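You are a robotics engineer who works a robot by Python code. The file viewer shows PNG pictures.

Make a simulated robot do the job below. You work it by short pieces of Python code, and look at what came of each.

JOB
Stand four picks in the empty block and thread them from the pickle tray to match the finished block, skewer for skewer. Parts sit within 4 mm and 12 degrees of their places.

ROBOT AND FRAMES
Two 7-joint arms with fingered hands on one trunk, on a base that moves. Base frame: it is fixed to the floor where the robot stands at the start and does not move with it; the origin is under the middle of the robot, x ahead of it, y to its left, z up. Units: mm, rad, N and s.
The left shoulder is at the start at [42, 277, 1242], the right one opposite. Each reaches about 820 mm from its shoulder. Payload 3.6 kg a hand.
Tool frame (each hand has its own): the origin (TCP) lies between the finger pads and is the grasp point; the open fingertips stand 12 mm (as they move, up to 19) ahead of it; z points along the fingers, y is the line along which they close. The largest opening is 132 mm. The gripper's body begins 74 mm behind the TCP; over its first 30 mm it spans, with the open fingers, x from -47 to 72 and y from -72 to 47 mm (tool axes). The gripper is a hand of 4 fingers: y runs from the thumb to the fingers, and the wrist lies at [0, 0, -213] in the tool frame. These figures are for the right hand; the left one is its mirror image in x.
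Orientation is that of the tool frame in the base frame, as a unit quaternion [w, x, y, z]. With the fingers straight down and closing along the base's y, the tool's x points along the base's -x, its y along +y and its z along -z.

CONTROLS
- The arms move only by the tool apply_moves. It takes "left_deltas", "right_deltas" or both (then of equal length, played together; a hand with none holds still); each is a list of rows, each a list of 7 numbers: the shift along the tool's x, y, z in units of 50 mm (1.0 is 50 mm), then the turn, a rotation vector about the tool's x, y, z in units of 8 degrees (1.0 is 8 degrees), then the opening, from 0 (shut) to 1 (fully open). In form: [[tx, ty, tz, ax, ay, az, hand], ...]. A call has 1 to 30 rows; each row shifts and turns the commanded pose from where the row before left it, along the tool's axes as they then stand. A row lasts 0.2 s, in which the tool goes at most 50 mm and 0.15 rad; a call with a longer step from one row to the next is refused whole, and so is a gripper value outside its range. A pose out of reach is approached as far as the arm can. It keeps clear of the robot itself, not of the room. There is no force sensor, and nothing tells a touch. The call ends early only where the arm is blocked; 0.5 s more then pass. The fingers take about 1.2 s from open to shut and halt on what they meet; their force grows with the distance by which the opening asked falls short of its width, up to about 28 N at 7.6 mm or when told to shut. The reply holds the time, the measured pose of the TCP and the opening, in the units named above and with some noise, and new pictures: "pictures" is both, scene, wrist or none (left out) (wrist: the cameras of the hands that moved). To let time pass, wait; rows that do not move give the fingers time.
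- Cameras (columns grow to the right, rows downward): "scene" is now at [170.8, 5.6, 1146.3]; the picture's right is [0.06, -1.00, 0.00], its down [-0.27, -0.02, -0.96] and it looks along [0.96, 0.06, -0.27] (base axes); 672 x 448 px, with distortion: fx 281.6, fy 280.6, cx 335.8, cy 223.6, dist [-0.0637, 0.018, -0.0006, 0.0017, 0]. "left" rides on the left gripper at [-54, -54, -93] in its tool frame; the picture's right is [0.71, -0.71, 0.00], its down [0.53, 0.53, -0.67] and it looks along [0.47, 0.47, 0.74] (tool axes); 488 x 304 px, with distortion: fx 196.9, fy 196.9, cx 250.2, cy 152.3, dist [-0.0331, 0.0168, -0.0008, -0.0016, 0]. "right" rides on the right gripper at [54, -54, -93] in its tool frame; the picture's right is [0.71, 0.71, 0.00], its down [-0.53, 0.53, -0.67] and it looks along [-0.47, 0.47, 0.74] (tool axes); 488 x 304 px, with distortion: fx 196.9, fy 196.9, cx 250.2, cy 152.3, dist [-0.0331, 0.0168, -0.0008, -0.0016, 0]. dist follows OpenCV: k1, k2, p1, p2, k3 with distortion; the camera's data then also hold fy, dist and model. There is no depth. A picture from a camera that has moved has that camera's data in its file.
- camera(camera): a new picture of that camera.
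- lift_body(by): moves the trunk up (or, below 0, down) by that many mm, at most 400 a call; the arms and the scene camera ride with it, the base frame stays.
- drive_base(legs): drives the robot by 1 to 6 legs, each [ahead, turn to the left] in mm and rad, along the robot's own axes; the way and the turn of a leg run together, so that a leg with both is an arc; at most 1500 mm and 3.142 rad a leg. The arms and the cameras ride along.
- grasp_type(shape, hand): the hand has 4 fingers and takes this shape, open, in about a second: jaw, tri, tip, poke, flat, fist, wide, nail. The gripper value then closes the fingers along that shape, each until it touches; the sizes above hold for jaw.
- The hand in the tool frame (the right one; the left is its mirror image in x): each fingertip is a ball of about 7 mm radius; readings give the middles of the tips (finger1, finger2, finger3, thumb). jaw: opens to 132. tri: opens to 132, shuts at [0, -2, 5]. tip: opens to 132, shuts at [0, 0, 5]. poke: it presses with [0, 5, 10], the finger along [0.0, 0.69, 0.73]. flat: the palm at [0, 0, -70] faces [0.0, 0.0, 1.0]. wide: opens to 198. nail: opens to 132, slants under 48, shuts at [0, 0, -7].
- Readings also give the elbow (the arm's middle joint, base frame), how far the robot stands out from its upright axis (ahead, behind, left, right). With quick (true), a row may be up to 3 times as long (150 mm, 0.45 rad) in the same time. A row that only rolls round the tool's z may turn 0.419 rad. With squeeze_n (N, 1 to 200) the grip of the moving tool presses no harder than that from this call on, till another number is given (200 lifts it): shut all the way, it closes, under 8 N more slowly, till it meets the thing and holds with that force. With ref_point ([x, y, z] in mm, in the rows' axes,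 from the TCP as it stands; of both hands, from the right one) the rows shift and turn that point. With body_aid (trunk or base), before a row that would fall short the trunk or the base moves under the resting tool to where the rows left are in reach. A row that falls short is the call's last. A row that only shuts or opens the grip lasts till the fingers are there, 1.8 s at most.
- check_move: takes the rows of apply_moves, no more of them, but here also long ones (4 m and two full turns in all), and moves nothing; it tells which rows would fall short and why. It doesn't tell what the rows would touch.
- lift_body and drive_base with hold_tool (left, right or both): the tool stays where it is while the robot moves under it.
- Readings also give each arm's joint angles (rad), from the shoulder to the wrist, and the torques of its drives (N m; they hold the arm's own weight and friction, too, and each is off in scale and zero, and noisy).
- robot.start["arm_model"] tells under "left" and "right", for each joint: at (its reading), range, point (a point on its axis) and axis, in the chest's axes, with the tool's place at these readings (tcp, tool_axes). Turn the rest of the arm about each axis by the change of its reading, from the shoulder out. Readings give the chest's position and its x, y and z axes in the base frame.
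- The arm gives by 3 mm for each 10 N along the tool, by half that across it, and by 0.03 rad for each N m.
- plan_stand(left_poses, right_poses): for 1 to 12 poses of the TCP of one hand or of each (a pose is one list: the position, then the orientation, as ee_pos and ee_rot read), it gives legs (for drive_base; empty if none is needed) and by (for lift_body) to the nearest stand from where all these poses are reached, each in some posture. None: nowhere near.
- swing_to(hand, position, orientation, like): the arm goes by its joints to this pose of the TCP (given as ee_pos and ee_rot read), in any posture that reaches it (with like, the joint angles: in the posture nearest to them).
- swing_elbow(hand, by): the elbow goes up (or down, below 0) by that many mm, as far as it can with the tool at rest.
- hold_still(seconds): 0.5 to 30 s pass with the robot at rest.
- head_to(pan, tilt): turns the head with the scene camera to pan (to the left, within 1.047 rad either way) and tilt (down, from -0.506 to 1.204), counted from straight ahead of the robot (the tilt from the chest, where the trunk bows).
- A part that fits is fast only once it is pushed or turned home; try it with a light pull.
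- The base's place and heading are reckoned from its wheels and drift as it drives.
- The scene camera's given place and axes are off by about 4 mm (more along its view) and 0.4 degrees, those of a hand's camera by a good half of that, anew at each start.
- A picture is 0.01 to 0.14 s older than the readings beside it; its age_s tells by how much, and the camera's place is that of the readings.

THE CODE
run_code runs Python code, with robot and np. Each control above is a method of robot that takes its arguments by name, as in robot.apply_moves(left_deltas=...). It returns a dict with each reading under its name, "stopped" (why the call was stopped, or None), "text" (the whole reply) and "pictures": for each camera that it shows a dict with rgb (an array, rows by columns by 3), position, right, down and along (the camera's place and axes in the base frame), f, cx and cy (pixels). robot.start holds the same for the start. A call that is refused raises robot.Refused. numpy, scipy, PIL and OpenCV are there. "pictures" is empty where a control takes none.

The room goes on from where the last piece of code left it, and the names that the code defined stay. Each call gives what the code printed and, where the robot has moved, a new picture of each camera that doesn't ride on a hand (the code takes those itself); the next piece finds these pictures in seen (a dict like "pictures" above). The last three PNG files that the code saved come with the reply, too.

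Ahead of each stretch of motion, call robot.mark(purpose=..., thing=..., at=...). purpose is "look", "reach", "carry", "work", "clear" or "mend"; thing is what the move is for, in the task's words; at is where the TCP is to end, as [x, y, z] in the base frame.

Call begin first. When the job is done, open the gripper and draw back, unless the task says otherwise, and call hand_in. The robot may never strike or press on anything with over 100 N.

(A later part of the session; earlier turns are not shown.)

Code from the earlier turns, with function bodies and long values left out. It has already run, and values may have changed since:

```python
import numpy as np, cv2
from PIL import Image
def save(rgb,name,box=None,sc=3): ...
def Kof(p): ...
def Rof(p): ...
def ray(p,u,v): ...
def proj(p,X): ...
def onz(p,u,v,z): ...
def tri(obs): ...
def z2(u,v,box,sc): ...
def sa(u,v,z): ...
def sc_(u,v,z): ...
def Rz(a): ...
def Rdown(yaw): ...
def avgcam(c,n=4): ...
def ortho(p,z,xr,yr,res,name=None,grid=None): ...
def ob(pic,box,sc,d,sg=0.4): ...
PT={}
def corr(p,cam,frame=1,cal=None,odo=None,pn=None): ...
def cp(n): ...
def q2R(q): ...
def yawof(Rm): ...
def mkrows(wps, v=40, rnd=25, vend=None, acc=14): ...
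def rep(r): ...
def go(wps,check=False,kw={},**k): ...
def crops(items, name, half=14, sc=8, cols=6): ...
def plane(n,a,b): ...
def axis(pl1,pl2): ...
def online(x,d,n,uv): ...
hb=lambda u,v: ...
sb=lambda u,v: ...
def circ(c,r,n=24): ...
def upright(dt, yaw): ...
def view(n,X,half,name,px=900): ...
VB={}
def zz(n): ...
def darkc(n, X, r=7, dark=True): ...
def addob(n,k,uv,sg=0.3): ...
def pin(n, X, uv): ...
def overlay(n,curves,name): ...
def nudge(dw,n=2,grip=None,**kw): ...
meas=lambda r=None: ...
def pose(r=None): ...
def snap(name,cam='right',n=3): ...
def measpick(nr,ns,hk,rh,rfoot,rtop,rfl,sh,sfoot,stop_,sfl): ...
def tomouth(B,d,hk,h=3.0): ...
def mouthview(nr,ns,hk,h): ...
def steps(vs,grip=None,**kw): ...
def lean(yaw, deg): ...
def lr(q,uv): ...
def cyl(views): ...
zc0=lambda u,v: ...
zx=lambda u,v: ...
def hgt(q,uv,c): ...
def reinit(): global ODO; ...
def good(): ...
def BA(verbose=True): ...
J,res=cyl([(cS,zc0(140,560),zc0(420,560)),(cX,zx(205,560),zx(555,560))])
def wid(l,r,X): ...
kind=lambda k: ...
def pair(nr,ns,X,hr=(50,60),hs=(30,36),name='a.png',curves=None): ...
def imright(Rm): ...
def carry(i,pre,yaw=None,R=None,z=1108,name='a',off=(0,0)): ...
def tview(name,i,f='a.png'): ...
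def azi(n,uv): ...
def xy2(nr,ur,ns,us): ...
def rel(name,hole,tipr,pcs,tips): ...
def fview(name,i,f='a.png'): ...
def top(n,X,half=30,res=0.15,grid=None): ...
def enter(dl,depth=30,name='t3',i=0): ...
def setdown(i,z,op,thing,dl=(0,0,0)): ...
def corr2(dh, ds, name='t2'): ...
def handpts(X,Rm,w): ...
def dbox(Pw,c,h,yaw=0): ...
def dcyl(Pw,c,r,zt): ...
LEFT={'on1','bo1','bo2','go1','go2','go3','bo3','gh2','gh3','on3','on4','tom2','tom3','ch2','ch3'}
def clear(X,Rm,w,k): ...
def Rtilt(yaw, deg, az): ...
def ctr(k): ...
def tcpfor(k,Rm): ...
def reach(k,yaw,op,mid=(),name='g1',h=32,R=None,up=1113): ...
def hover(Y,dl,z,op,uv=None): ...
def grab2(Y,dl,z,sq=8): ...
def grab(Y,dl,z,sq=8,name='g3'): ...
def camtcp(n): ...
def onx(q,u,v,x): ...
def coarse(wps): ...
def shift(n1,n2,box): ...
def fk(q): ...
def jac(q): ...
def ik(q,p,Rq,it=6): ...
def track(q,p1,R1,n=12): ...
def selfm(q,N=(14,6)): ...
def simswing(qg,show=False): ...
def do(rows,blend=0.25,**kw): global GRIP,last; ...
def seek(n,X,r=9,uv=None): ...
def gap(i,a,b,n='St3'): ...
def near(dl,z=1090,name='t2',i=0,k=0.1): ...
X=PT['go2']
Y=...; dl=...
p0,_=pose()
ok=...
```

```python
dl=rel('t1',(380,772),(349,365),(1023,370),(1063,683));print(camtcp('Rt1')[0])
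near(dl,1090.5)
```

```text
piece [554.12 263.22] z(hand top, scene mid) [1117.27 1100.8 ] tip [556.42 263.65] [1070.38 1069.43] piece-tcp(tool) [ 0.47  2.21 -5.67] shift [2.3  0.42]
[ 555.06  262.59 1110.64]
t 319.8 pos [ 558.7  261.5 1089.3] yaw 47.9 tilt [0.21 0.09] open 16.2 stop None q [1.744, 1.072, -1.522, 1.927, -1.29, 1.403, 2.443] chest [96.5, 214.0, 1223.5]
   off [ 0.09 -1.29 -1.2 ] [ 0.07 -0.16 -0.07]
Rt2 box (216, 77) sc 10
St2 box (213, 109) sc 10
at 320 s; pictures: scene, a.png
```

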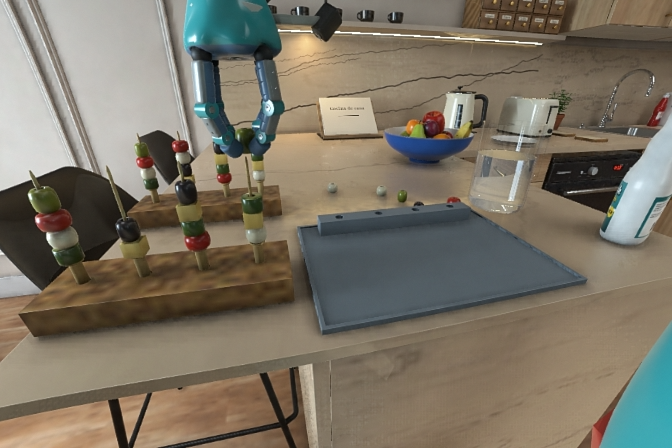

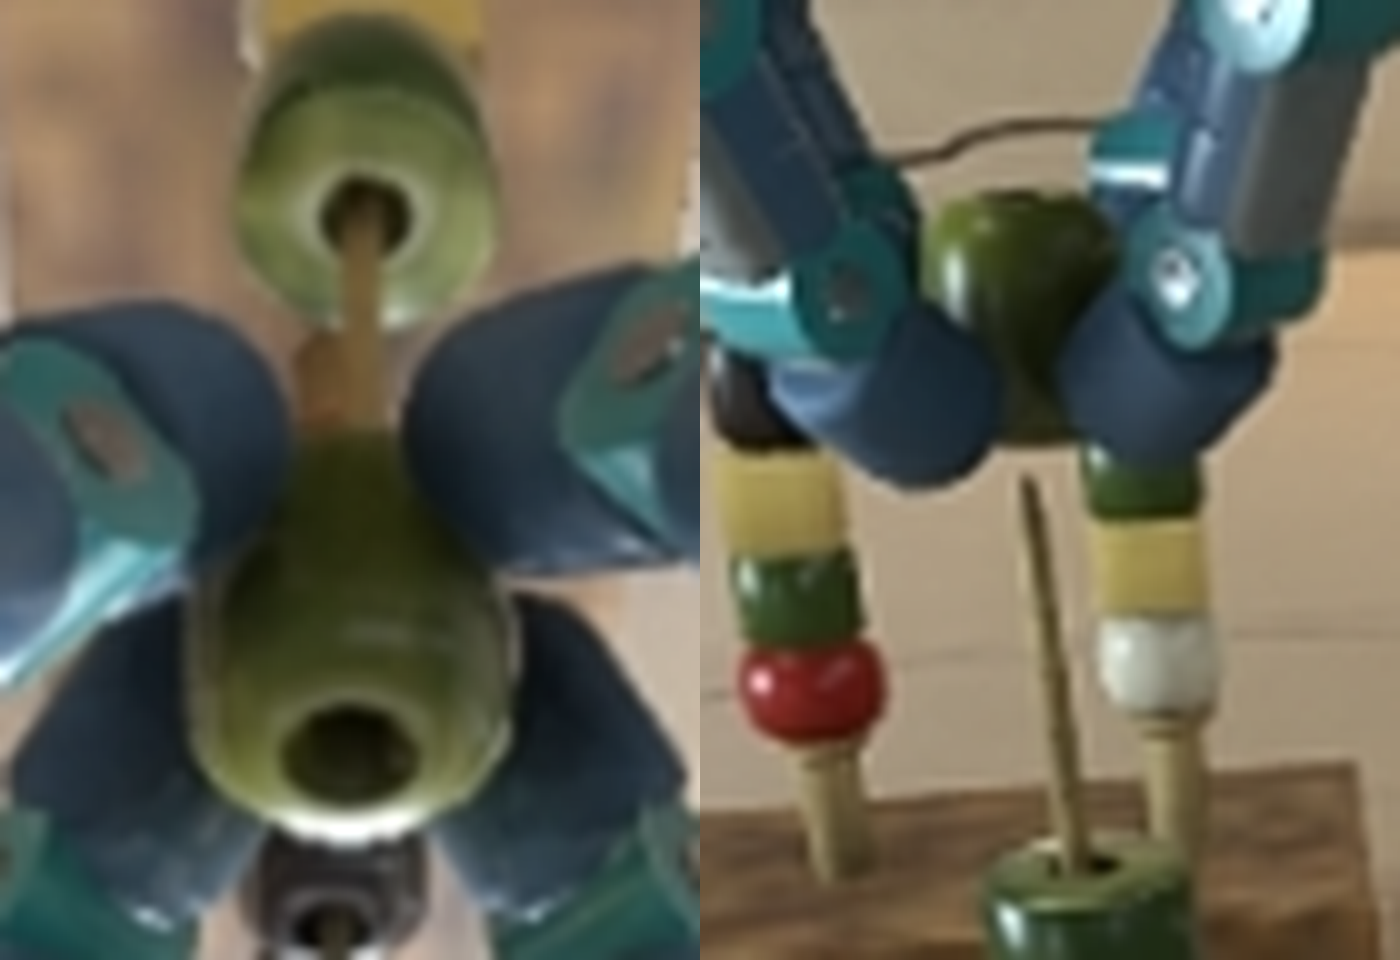

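```python
def enter2(dl,depth=32,name='t3'):
    p0,Rm=pose();dl=np.array(dl,float)
    go([(p0+dl+[0,0,-0.8],None,None,2.2),(p0+dl+[0,0,-8],None,None,3.5),(p0+dl+[0,0,-depth],None,None,7)],acc=4,rnd=1)
    snap('R'+name);snap('S'+name,'scene',4);tview(name,0)
enter2(corr2(9,-17)*0.85,32)
```

```text
shift [-0.69  1.64  0.  ]
t 321.6 pos [ 557.6  263.  1058.4] yaw 47.9 tilt [0.16 0.2 ] open 15.6 stop None q [1.691, 1.047, -1.548, 1.937, -1.353, 1.351, 2.468] chest [96.4, 213.9, 1223.5]
   off [-0.44 -0.86  0.2 ] [ 0.16 -0.07 -0.06]
Rt3 box (214, 76) sc 10
St3 box (215, 138) sc 10
at 322 s; pictures: scene, a.png
```

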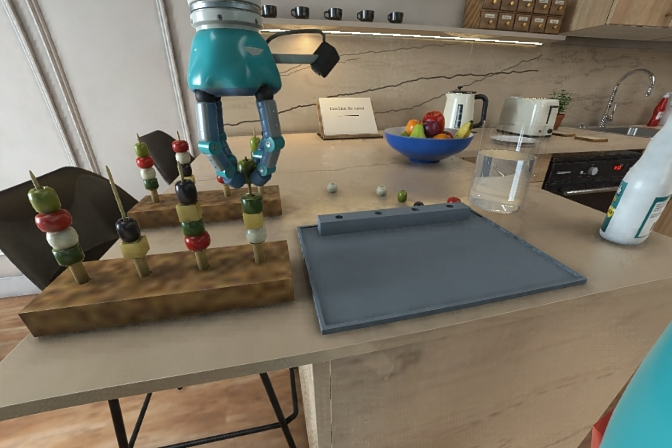

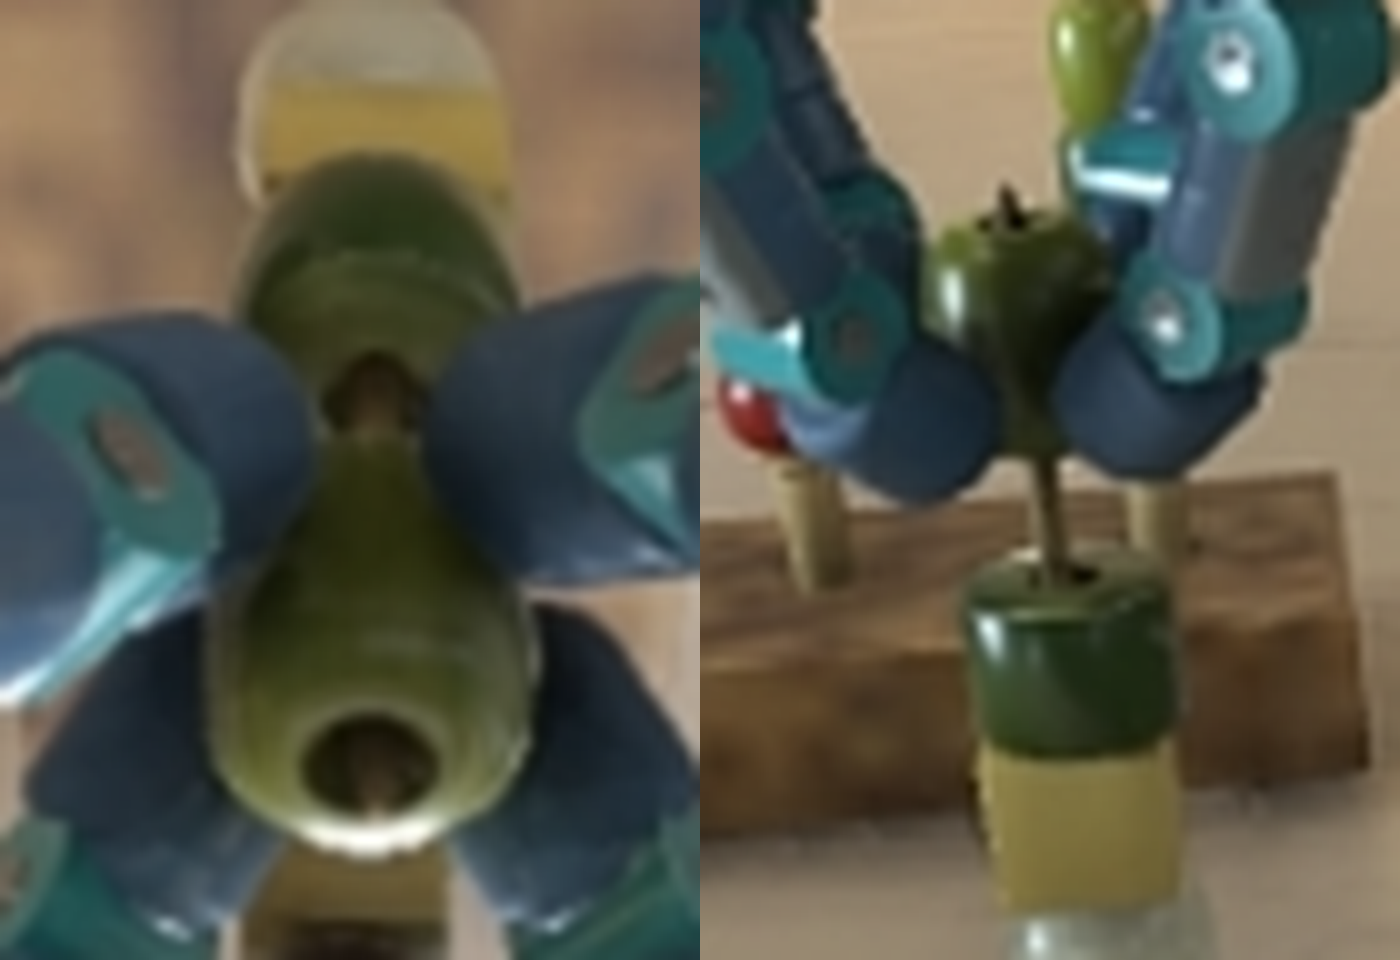

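```python
g=gap(4,(1010,222),(1063,577));z=pose()[0][2]-(g-24.3)+1.0;print(z)
setdown(4,float(np.clip(z,1043.5,1047.5)),29,'green olive')
```

```text
piece top 1065.600000000024 stack top 1026.3000000000152 tcp 1058.25
1044.2499999999911
t 322.7 pos [ 558.5  264.5 1044.2] yaw 47.9 tilt [0.21 0.09] open 16.1 stop None q [1.669, 1.035, -1.56, 1.939, -1.381, 1.328, 2.477] chest [96.5, 214.0, 1223.5]
   off [ 0.57  0.85 -0.05] [ 0.01 -0.1  -0.04]
t 323.8 pos [ 558.4  264.7 1044.4] yaw 47.9 tilt [0.16 0.2 ] open 29.4 stop None q [1.669, 1.035, -1.56, 1.939, -1.379, 1.328, 2.477] chest [96.5, 214.0, 1223.5]
   off [0.33 0.84 0.16] [ 0.11 -0.03 -0.03]
Rt4 box (195, 37) sc 6
St4 box (194, 125) sc 6
at 324 s; pictures: scene, a.png
```

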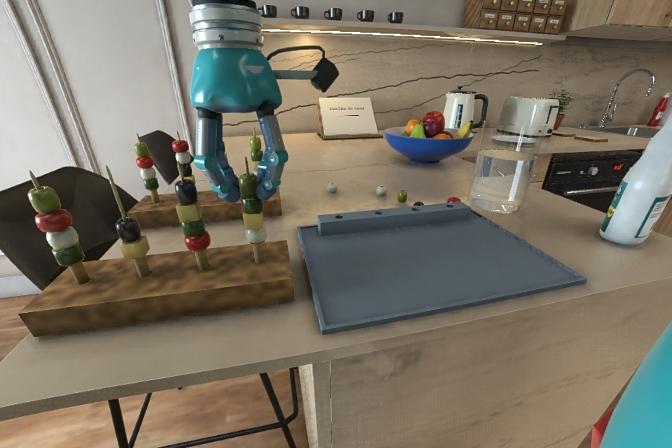

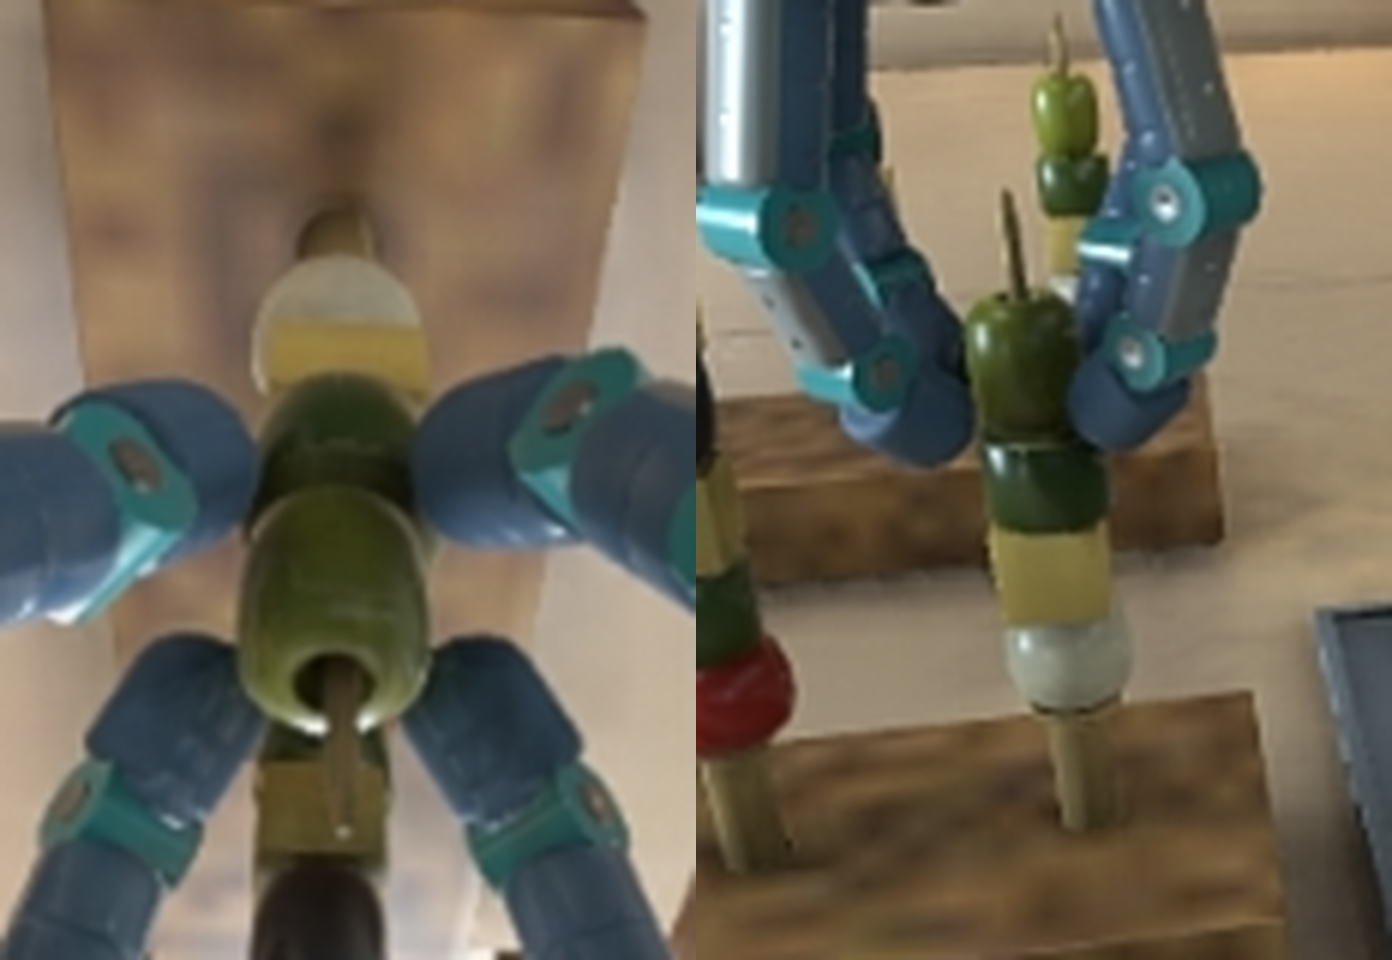

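```python
X=PT['on4'];print(clear(X-[0,0,4],Rdown(74),37,'on4'));robot.mark(purpose='reach',thing='pearl onion',at=[float(X[0]),float(X[1]),922.5])
ok=reach('on4',74,37,mid=[((630,200,1108),55,33,40)])
if ok:Y,dl=seek('Rg1',X);print(Y,dl)
```

```text
{'counter': 4.0, 'go3': 19.6, 'on3': 54.8, 'bo3': 70.0}
t 327.8 pos [838.3   0.8 958. ] yaw 73.9 tilt [0.02 0.16] open 37.3 stop None q [1.286, 1.206, -1.562, 0.902, -1.262, 1.295, 0.735] chest [97.1, 214.5, 1219.9]
   off [ 2.52 -0.23 -0.74] [ 0.16 -0.02 -0.1 ]
18 [[25.1, 0.2, 5.5], [0.3, 25.2, 5.1], [-24.1, -0.1, 5.2], [0.0, -25.7, 4.5]]
Rg1 box (203, 57) sc 7
Sg1 box (352, 149) sc 11
[835.66   0.53 926.74] [-1.64 -1.2  -0.  ]
at 328 s; pictures: scene, a.png
```

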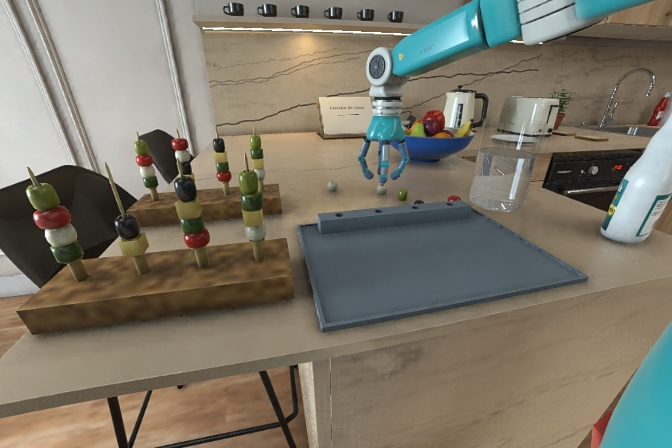

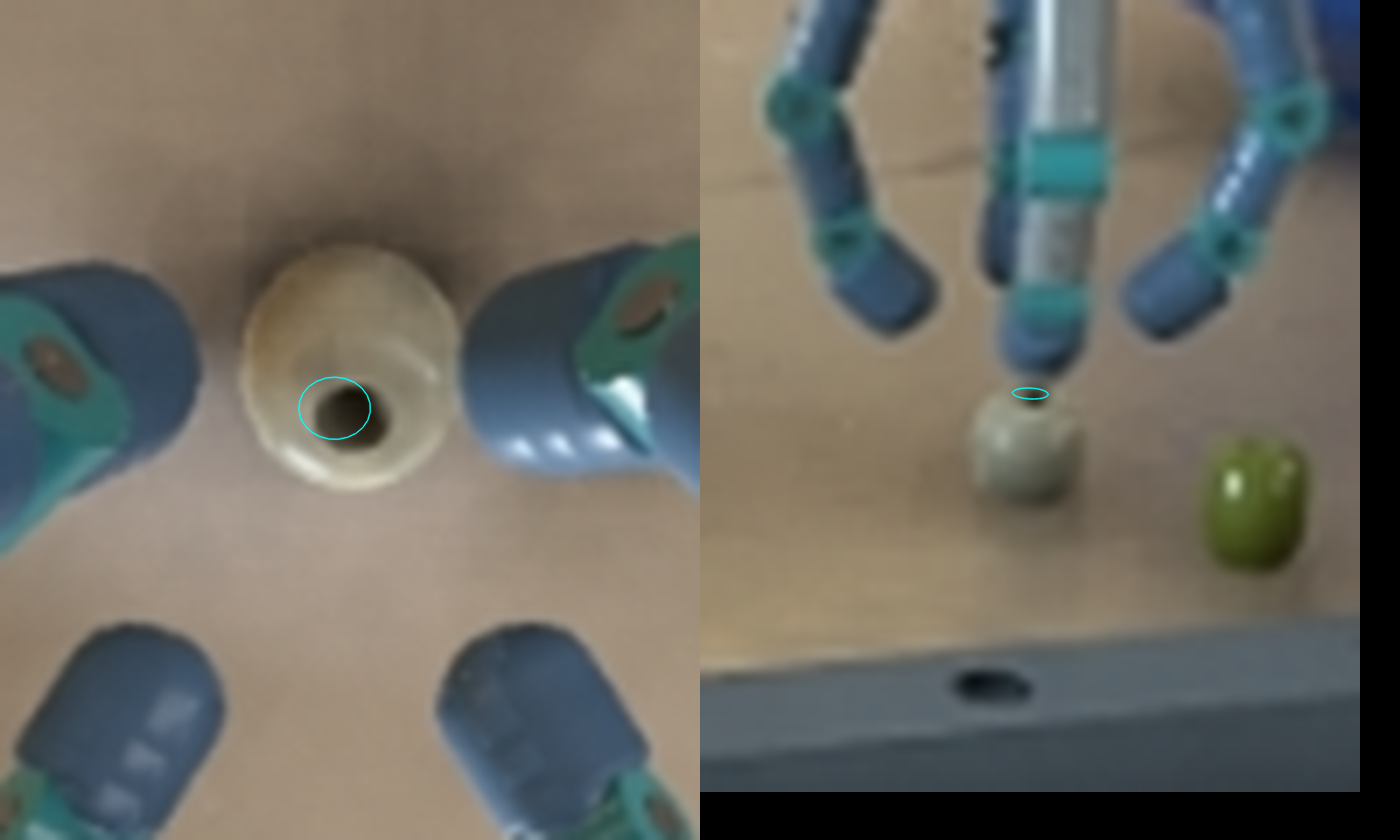

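```python
grab(Y,dl+[-0.4,0,0],922.3)
```

```text
t 329.2 pos [834.1   0.1 922.7] yaw 73.9 tilt [0.09 0.07] open 37.3 stop None q [1.223, 1.171, -1.56, 0.878, -1.26, 1.232, 0.726] chest [97.0, 214.6, 1219.9]
   off [-1.22  0.42  0.4 ] [ 0.03 -0.09 -0.07]
t 330.7 pos [835.9  -0.9 923.1] yaw 73.9 tilt [0.09 0.07] open 20.2 stop None q [1.223, 1.173, -1.56, 0.88, -1.262, 1.232, 0.726] chest [97.0, 214.5, 1219.9]
   off [ 0.88 -0.69  0.7 ] [ 0.02 -0.06 -0.06]
[[15.4, 0.0, 5.4], [-0.1, 15.4, 5.0], [-15.8, -0.3, 4.4], [0.5, -15.6, 5.4]]
Rg2 box (198, 88) sc 7
Rg3 box (195, 89) sc 7
at 331 s; pictures: scene, a.png
```

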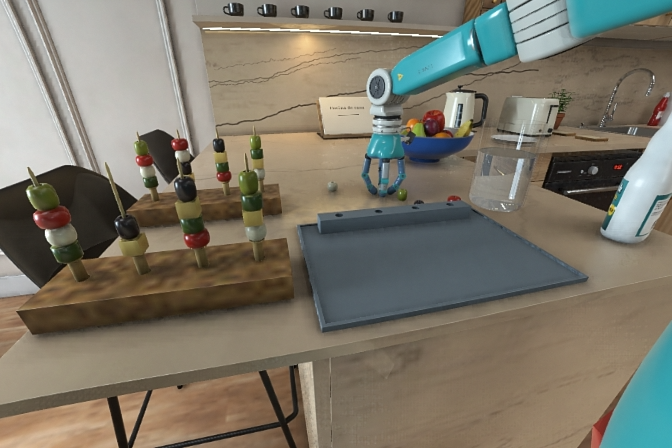

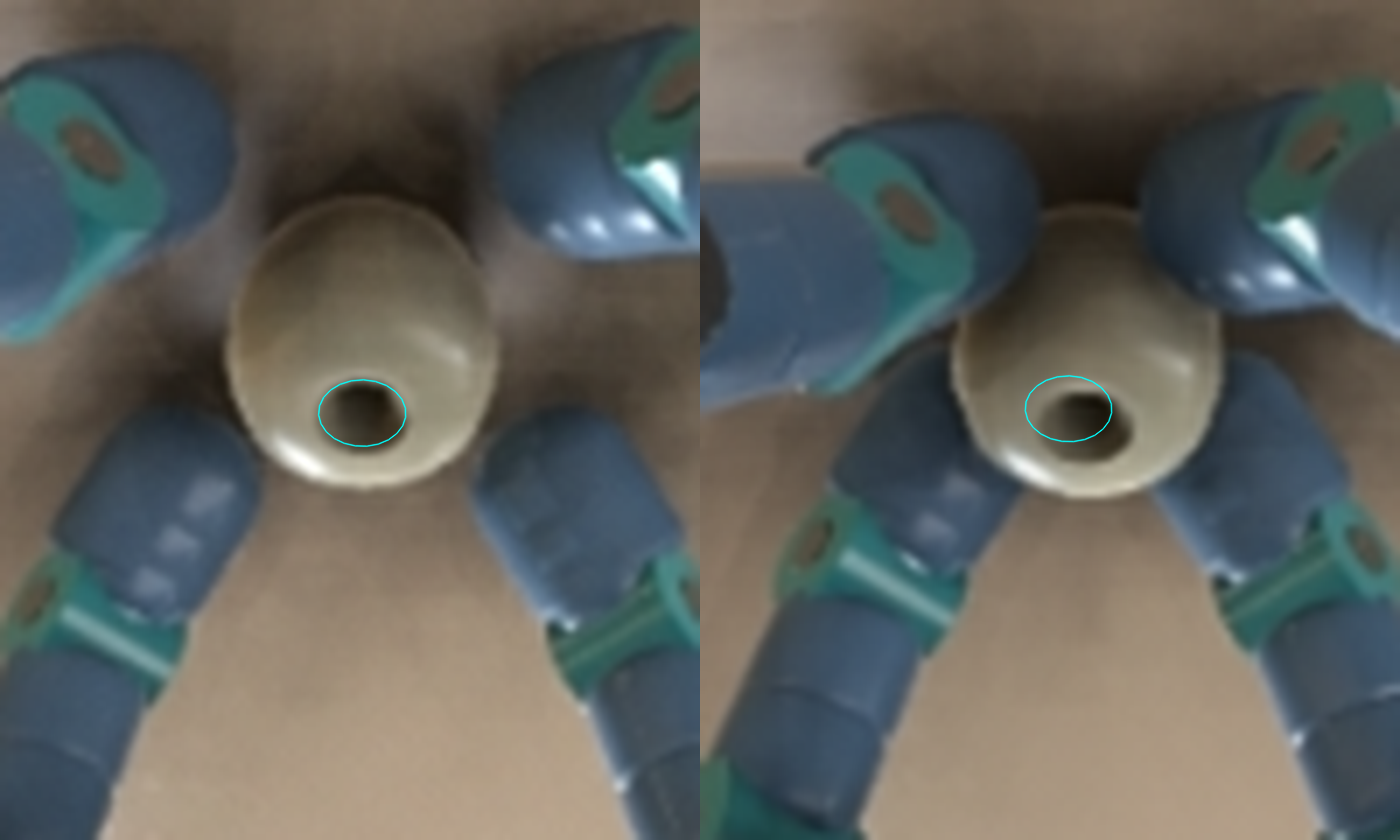

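```python
LEFT.discard('on4');p0,_=pose()
robot.mark(purpose='carry',thing='pearl onion',at=[554.,395.,1031.])
ok=carry(2,[(p0+[0,0,44],None,None,13),((740,120,1050),70,None,38),((630,275,1122),64,None,40)],yaw=64,name='t1',z=1111,off=(1.0,-1.0))
if ok:tview('t1',2)
```

```text
t 335.0 pos [ 556.4  394.6 1111.9] yaw 64.0 tilt [-0.06  0.1 ] open 20.1 stop None q [1.81, 0.654, -1.487, 1.429, -1.244, 1.491, 2.108] chest [96.3, 214.9, 1223.2]
   off [0.64 0.22 0.9 ] [0.1  0.06 0.01]
[[15.4, 0.0, 5.4], [-0.1, 15.4, 5.0], [-15.8, -0.3, 4.4], [0.5, -15.6, 5.4]]
Rt1 box (216, 78) sc 10
St1 box (66, 95) sc 10
at 335 s; pictures: scene, a.png
```

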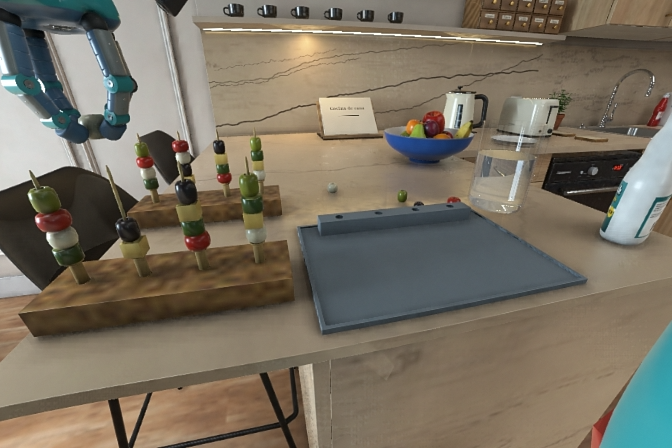

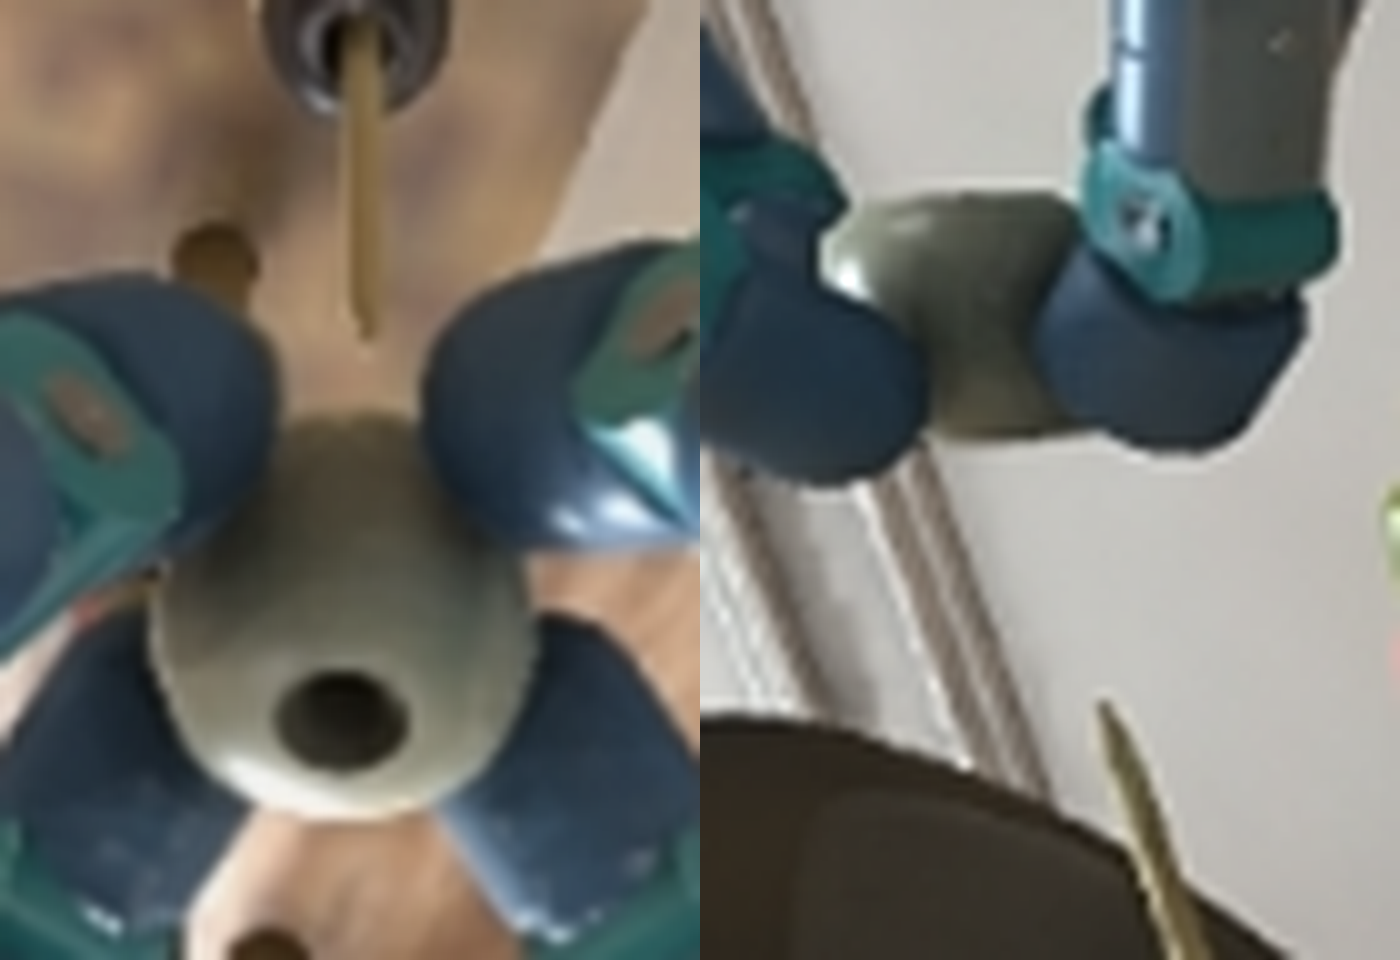

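```python
dl=rel('t1',(343,720),(366,342),(984,362),(1105,703));print(camtcp('Rt1')[0])
near(dl,1090.5)
```

```text
piece [556.58 397.17] z(hand top, scene mid) [1111.77 1101.22] tip [555.12 396.11] [1066.98 1069.34] piece-tcp(tool) [-2.39  0.96  0.13] shift [-1.46 -1.06]
[ 558.55  393.   1111.56]
t 336.3 pos [ 554.8  393.  1089.7] yaw 64.3 tilt [0.04 0.16] open 20.9 stop None q [1.778, 0.651, -1.503, 1.457, -1.272, 1.45, 2.128] chest [96.2, 214.8, 1223.2]
   off [ 0.29 -0.39 -0.8 ] [ 0.13 -0.05  0.26]
Rt2 box (213, 76) sc 10
St2 box (75, 118) sc 10
at 336 s; pictures: scene, a.png
```

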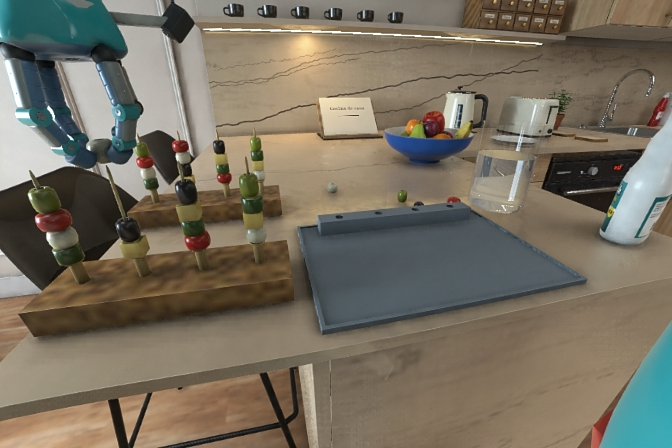

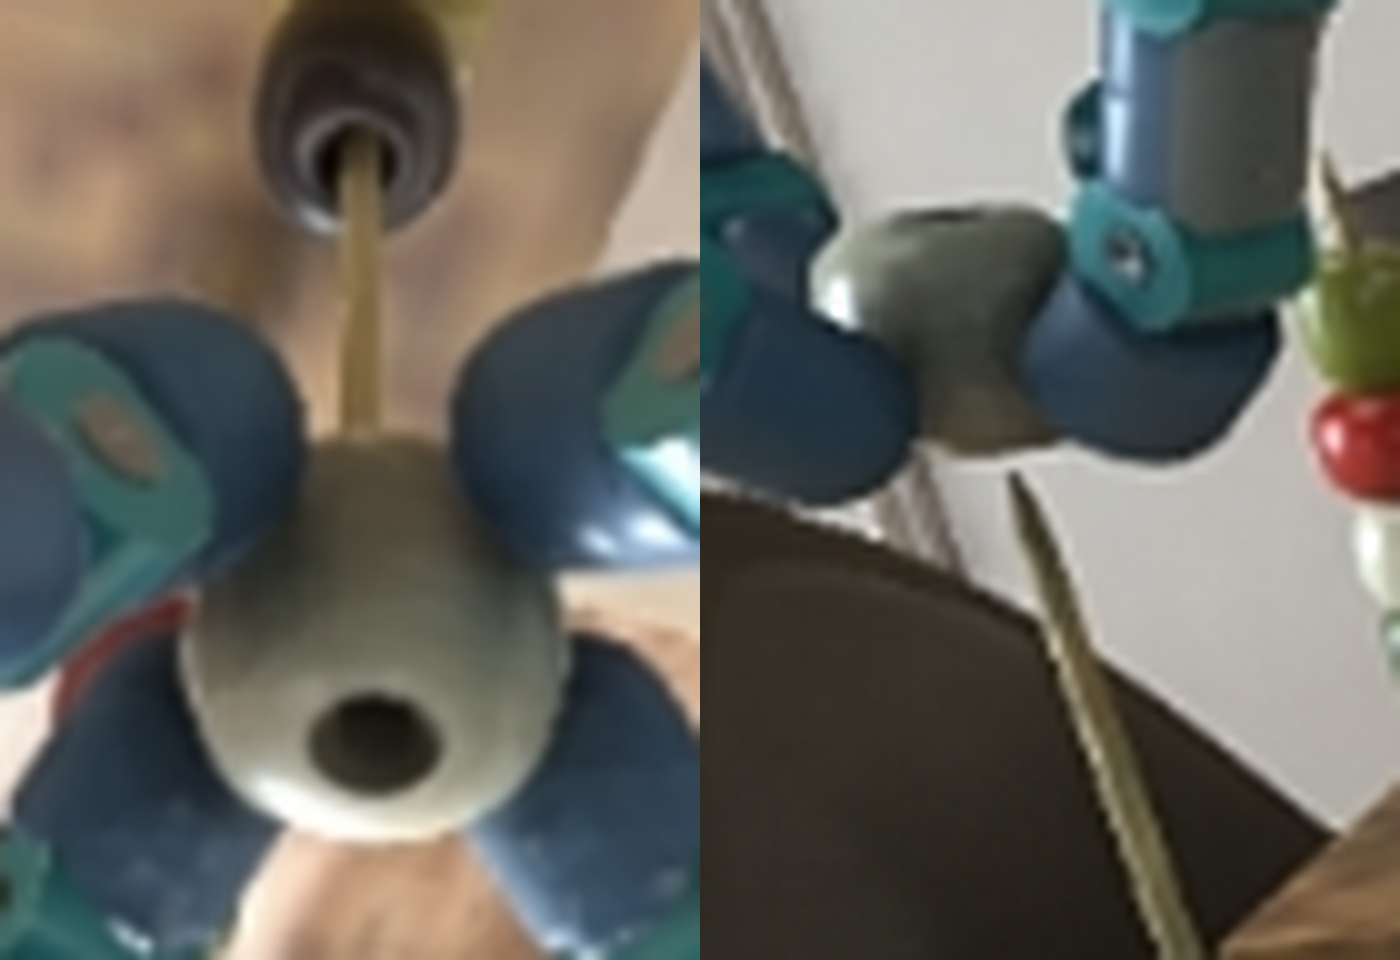

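```python
q=cp('Rt2');a=zz('Rt2');pc,Rc=camtcp('Rt2');print(pc)
for zt in(1012,1013.5):print('shaft',onz(q,*a(360,165),zt))
for dz in(3,4,5):H=onz(q,*a(375,745),pc[2]+dz);print('hole',H,Rc.T@(H-pc))
snap('St2','scene',8);qs=cp('St2')
T_,_=xy2('Rt2',a(361,430),'St2',z2(1015-700,475,*VB['St2']));print('pick',T_)
view('St2',np.r_[T_,1082],(22,22),'a.png',880)
overlay('St2',[circ([*T_,1094],4),circ([*T_,1083.5],12.5),circ([*T_,1073],7),np.array([[*T_,z] for z in(1040,1069,1100)])],'a.png')
view('St2',np.r_[T_,1082],(22,22),'b.png',880)
```

```text
[ 554.1   392.88 1089.22]
shaft [ 553.88  396.15 1012.  ]
shaft [ 554.1   395.48 1013.5 ]
hole [ 552.68  395.09 1092.22] [-1.38  2.25 -2.99]
hole [ 552.98  394.25 1093.22] [-0.76  1.62 -3.99]
hole [ 553.27  393.41 1094.22] [-0.13  0.99 -5.  ]
pick [553.71 395.45]
St2 box (80, 130) sc 20
St2 box (80, 130) sc 20
at 336 s; pictures: a.png, b.png
```

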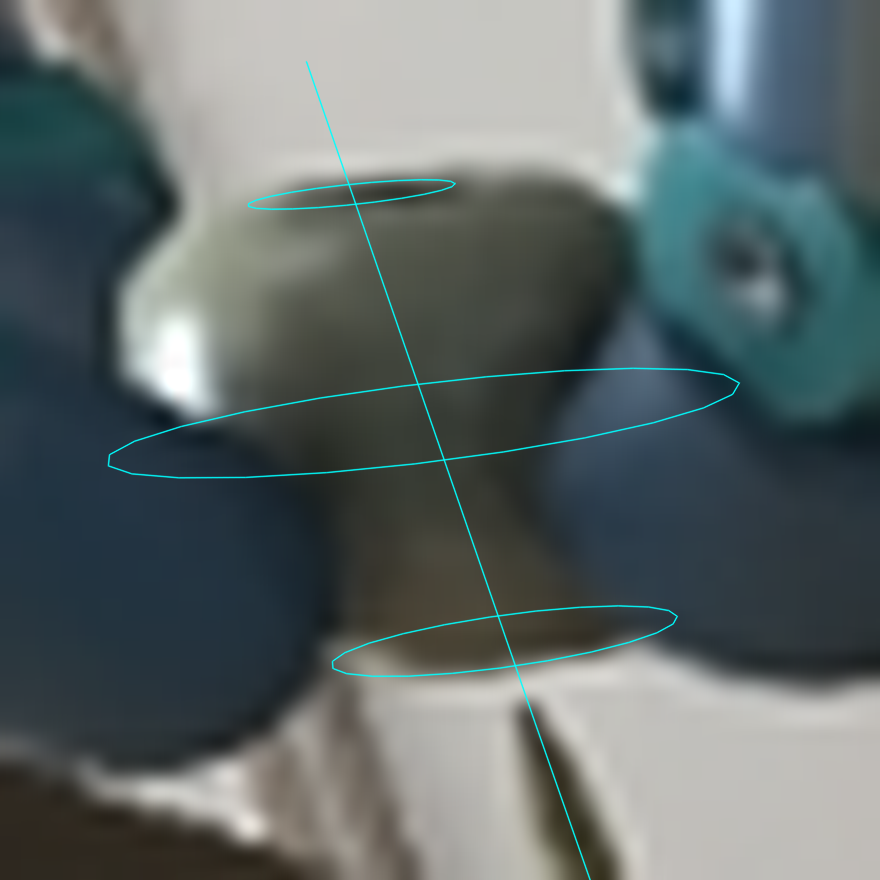

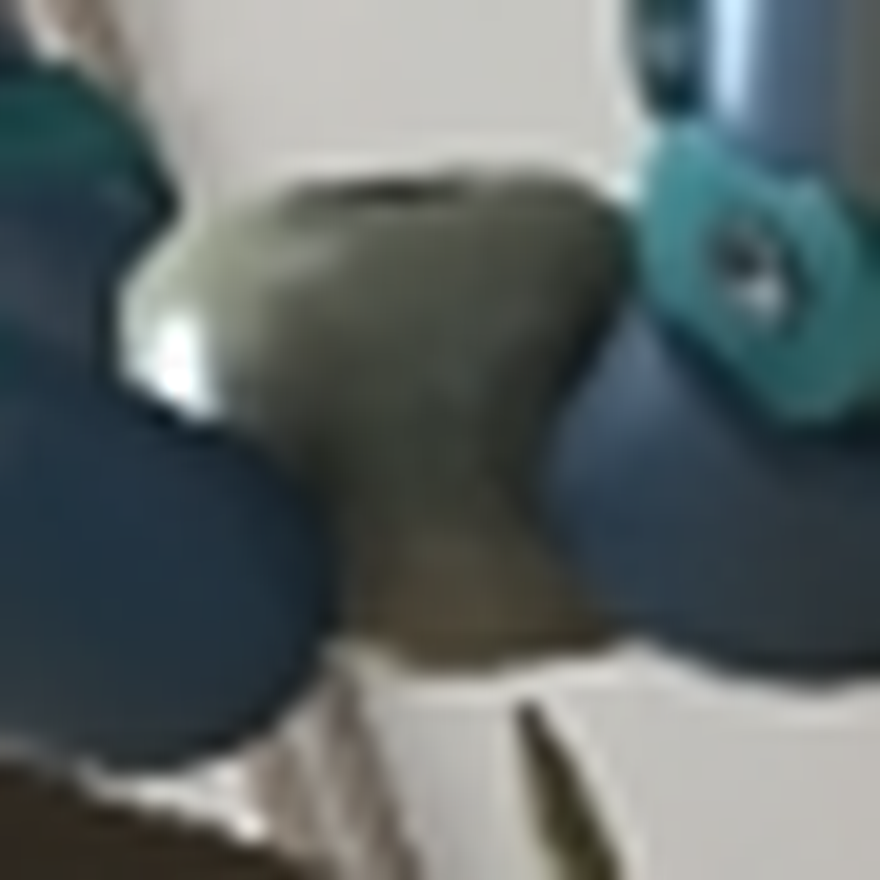

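```python
print(corr2(-13,-7));enter2([0.6,0.8,0],31)
```

```text
shift [0.6  0.94 0.  ]
[0.6  0.94 0.  ]
t 338.2 pos [ 555.5  394.2 1059.8] yaw 64.3 tilt [0.04 0.16] open 20.4 stop None q [1.735, 0.63, -1.527, 1.461, -1.311, 1.403, 2.136] chest [96.2, 214.9, 1223.2]
   off [0.32 0.11 0.5 ] [ 0.1  -0.04  0.2 ]
Rt3 box (214, 75) sc 10
St3 box (84, 147) sc 10
at 338 s; pictures: scene, a.png
```

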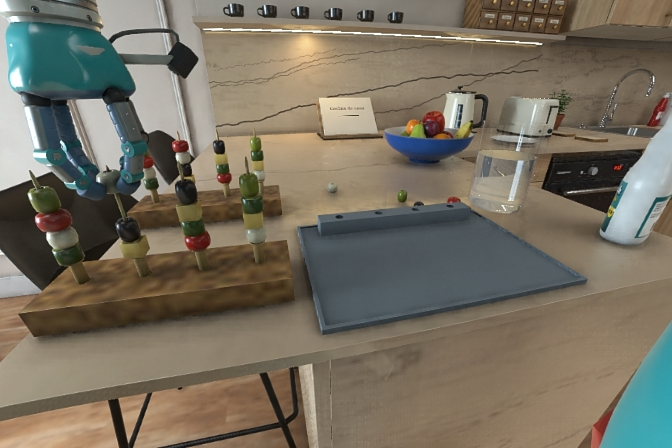

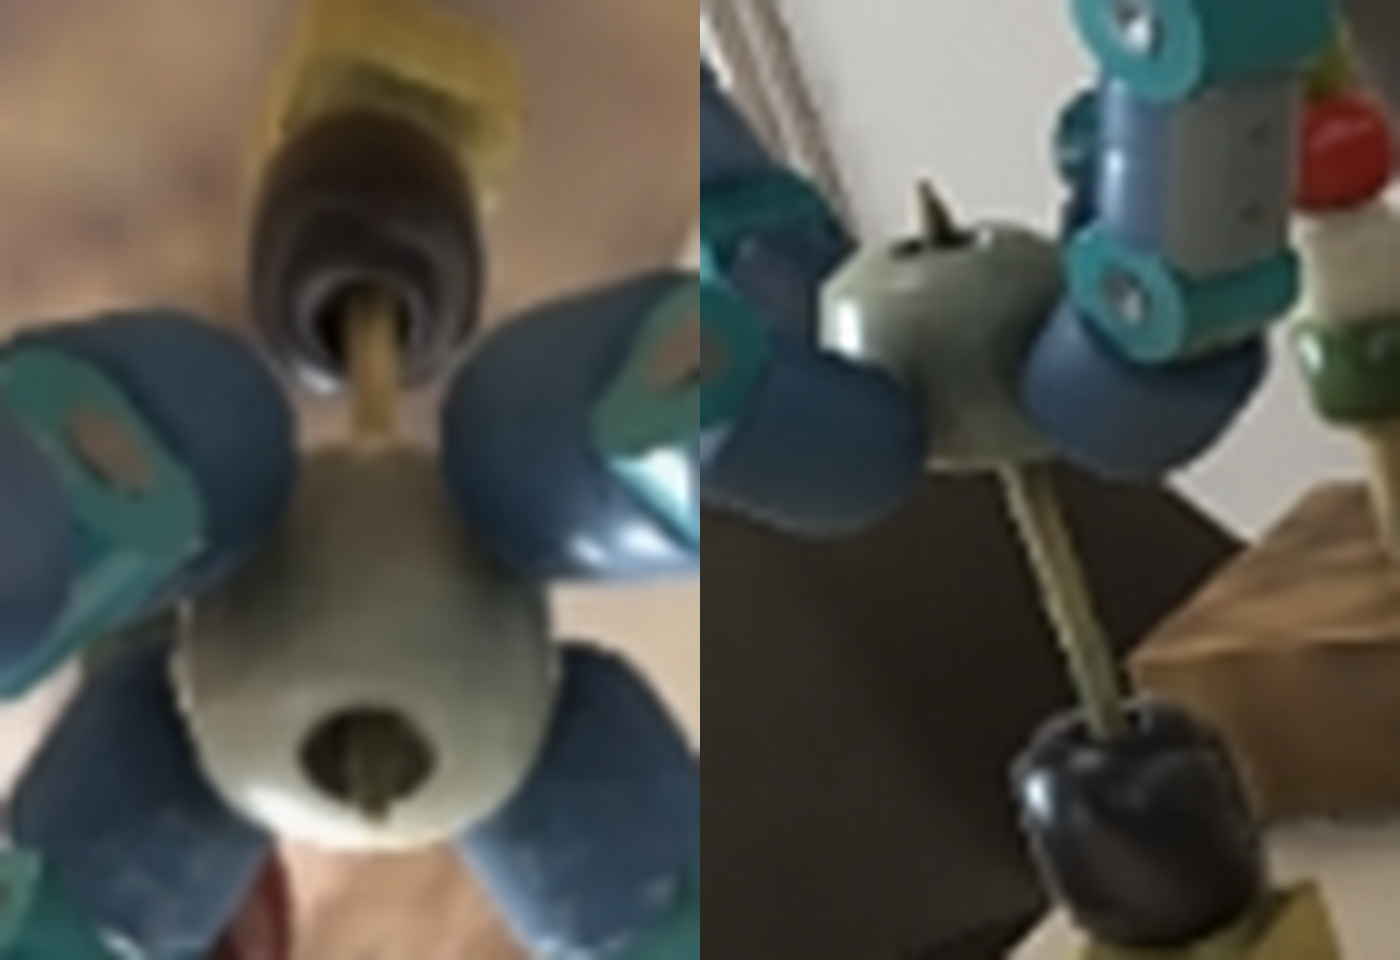

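```python
g=gap(2,(935,245),(1105,727));z=pose()[0][2]-(g-21)+0.8;print(z)
setdown(2,float(np.clip(z,1029,1033)),33,'pearl onion')
```

```text
piece top 1063.5000000000236 stack top 1011.4000000000117 tcp 1059.425
1029.124999999988
t 339.5 pos [ 555.3  394.6 1029.4] yaw 64.3 tilt [0.04 0.16] open 20.4 stop None q [1.689, 0.614, -1.553, 1.466, -1.353, 1.356, 2.145] chest [96.2, 214.8, 1223.2]
   off [0.04 0.48 0.28] [ 0.08 -0.03  0.15]
t 340.7 pos [ 554.6  393.4 1029.5] yaw 64.3 tilt [0.04 0.16] open 32.9 stop None q [1.689, 0.613, -1.553, 1.464, -1.353, 1.354, 2.145] chest [96.2, 214.8, 1223.2]
   off [-0.67 -0.84  0.31] [ 0.06 -0.02  0.11]
Rt4 box (194, 53) sc 6
St4 box (66, 136) sc 6
at 341 s; pictures: scene, a.png
```

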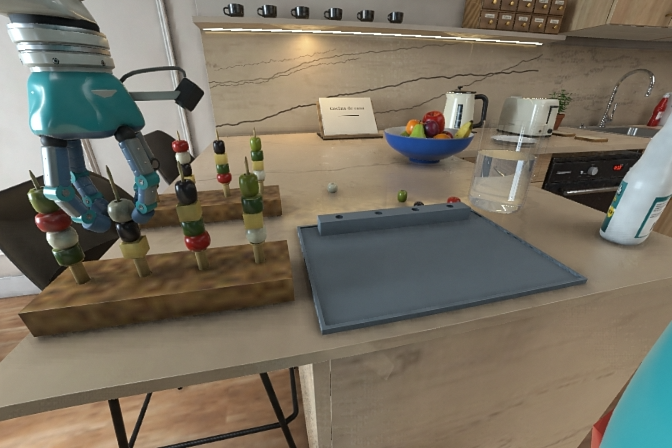

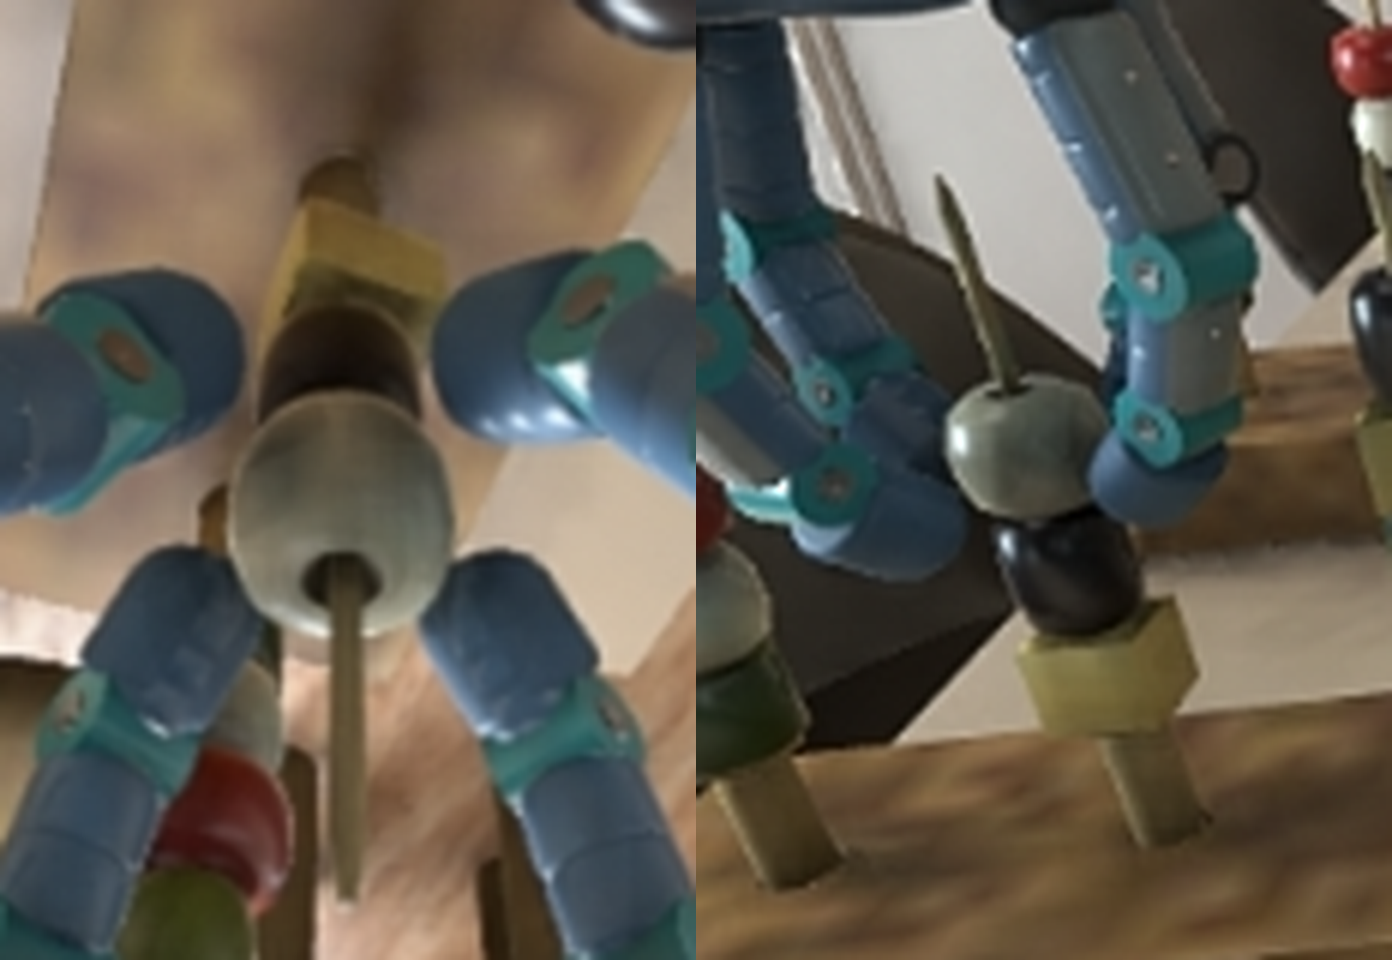

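```python
snap('Sj2','scene',8)
view('Sj2',np.r_[J[:2],990],(60,62),'a.png',992);overlay('Sj2',[circ([*J[:2],z],52.5,48) for z in(907,1079)]+[circ(PT['tom3'],4)],'a.png')
view('Sj2',np.r_[J[:2],990],(60,62),'b.png',992)
Image.fromarray(top('Rt4',np.array([554,395,988.]),30,0.075,10)).save('c.png')
k='tom3';res=[]
for y in range(100,171,5):
    for d in(8,10,12,14):
        for az in(50,65,80,95):
            R_=Rtilt(y,d,az);c=clear(np.r_[PT[k][:2],923.0]-(R_@[0,0,5.])*[1,1,0],R_,35,k);m=min(v for a,v in c.items() if a!='counter');res.append((m,y,d,az,c))
for d in(8,10,12,14):
    for r_ in sorted([r for r in res if r[2]==d],key=lambda t:-t[0])[:3]:print(r_)
```

```text
Sj2 box (443, 104) sc 8
Sj2 box (443, 104) sc 8
(4.5, 120, 8, 80, {'counter': 1.8, 'jug': 4.5, 'rim': 7.1, 'tray': 9.1})
(4.4, 120, 8, 95, {'counter': 1.4, 'jug': 4.4, 'rim': 6.4, 'tray': 8.4})
(4.4, 135, 8, 80, {'counter': 1.7, 'jug': 4.4, 'rim': 6.8, 'rack': 8.0})
(7.6, 120, 10, 80, {'counter': 1.2, 'jug': 7.6, 'rim': 7.6, 'tray': 9.6})
(7.1, 125, 10, 80, {'counter': 1.5, 'jug': 7.1, 'rim': 8.7, 'tray': 10.6})
(7.1, 130, 10, 80, {'counter': 1.2, 'jug': 7.1, 'rim': 7.6, 'tray': 9.6})
(9.5, 125, 12, 65, {'counter': 0.2, 'jug': 9.5, 'rim': 9.9, 'tray': 11.7})
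(8.9, 120, 12, 65, {'counter': 0.4, 'rim': 8.9, 'jug': 9.5, 'tray': 10.8})
(8.9, 125, 12, 80, {'counter': 1.0, 'rim': 8.9, 'jug': 10.3, 'tray': 10.5})
(10.6, 125, 14, 50, {'counter': -1.0, 'jug': 10.6, 'rim': 11.1, 'tray': 12.8})
(10.1, 130, 14, 50, {'counter': -1.2, 'rim': 10.1, 'jug': 10.6, 'tray': 12.1})
(9.8, 120, 14, 50, {'counter': -0.9, 'jug': 9.8, 'rim': 10.1, 'tray': 11.8})
at 341 s; pictures: a.png, b.png, c.png
```

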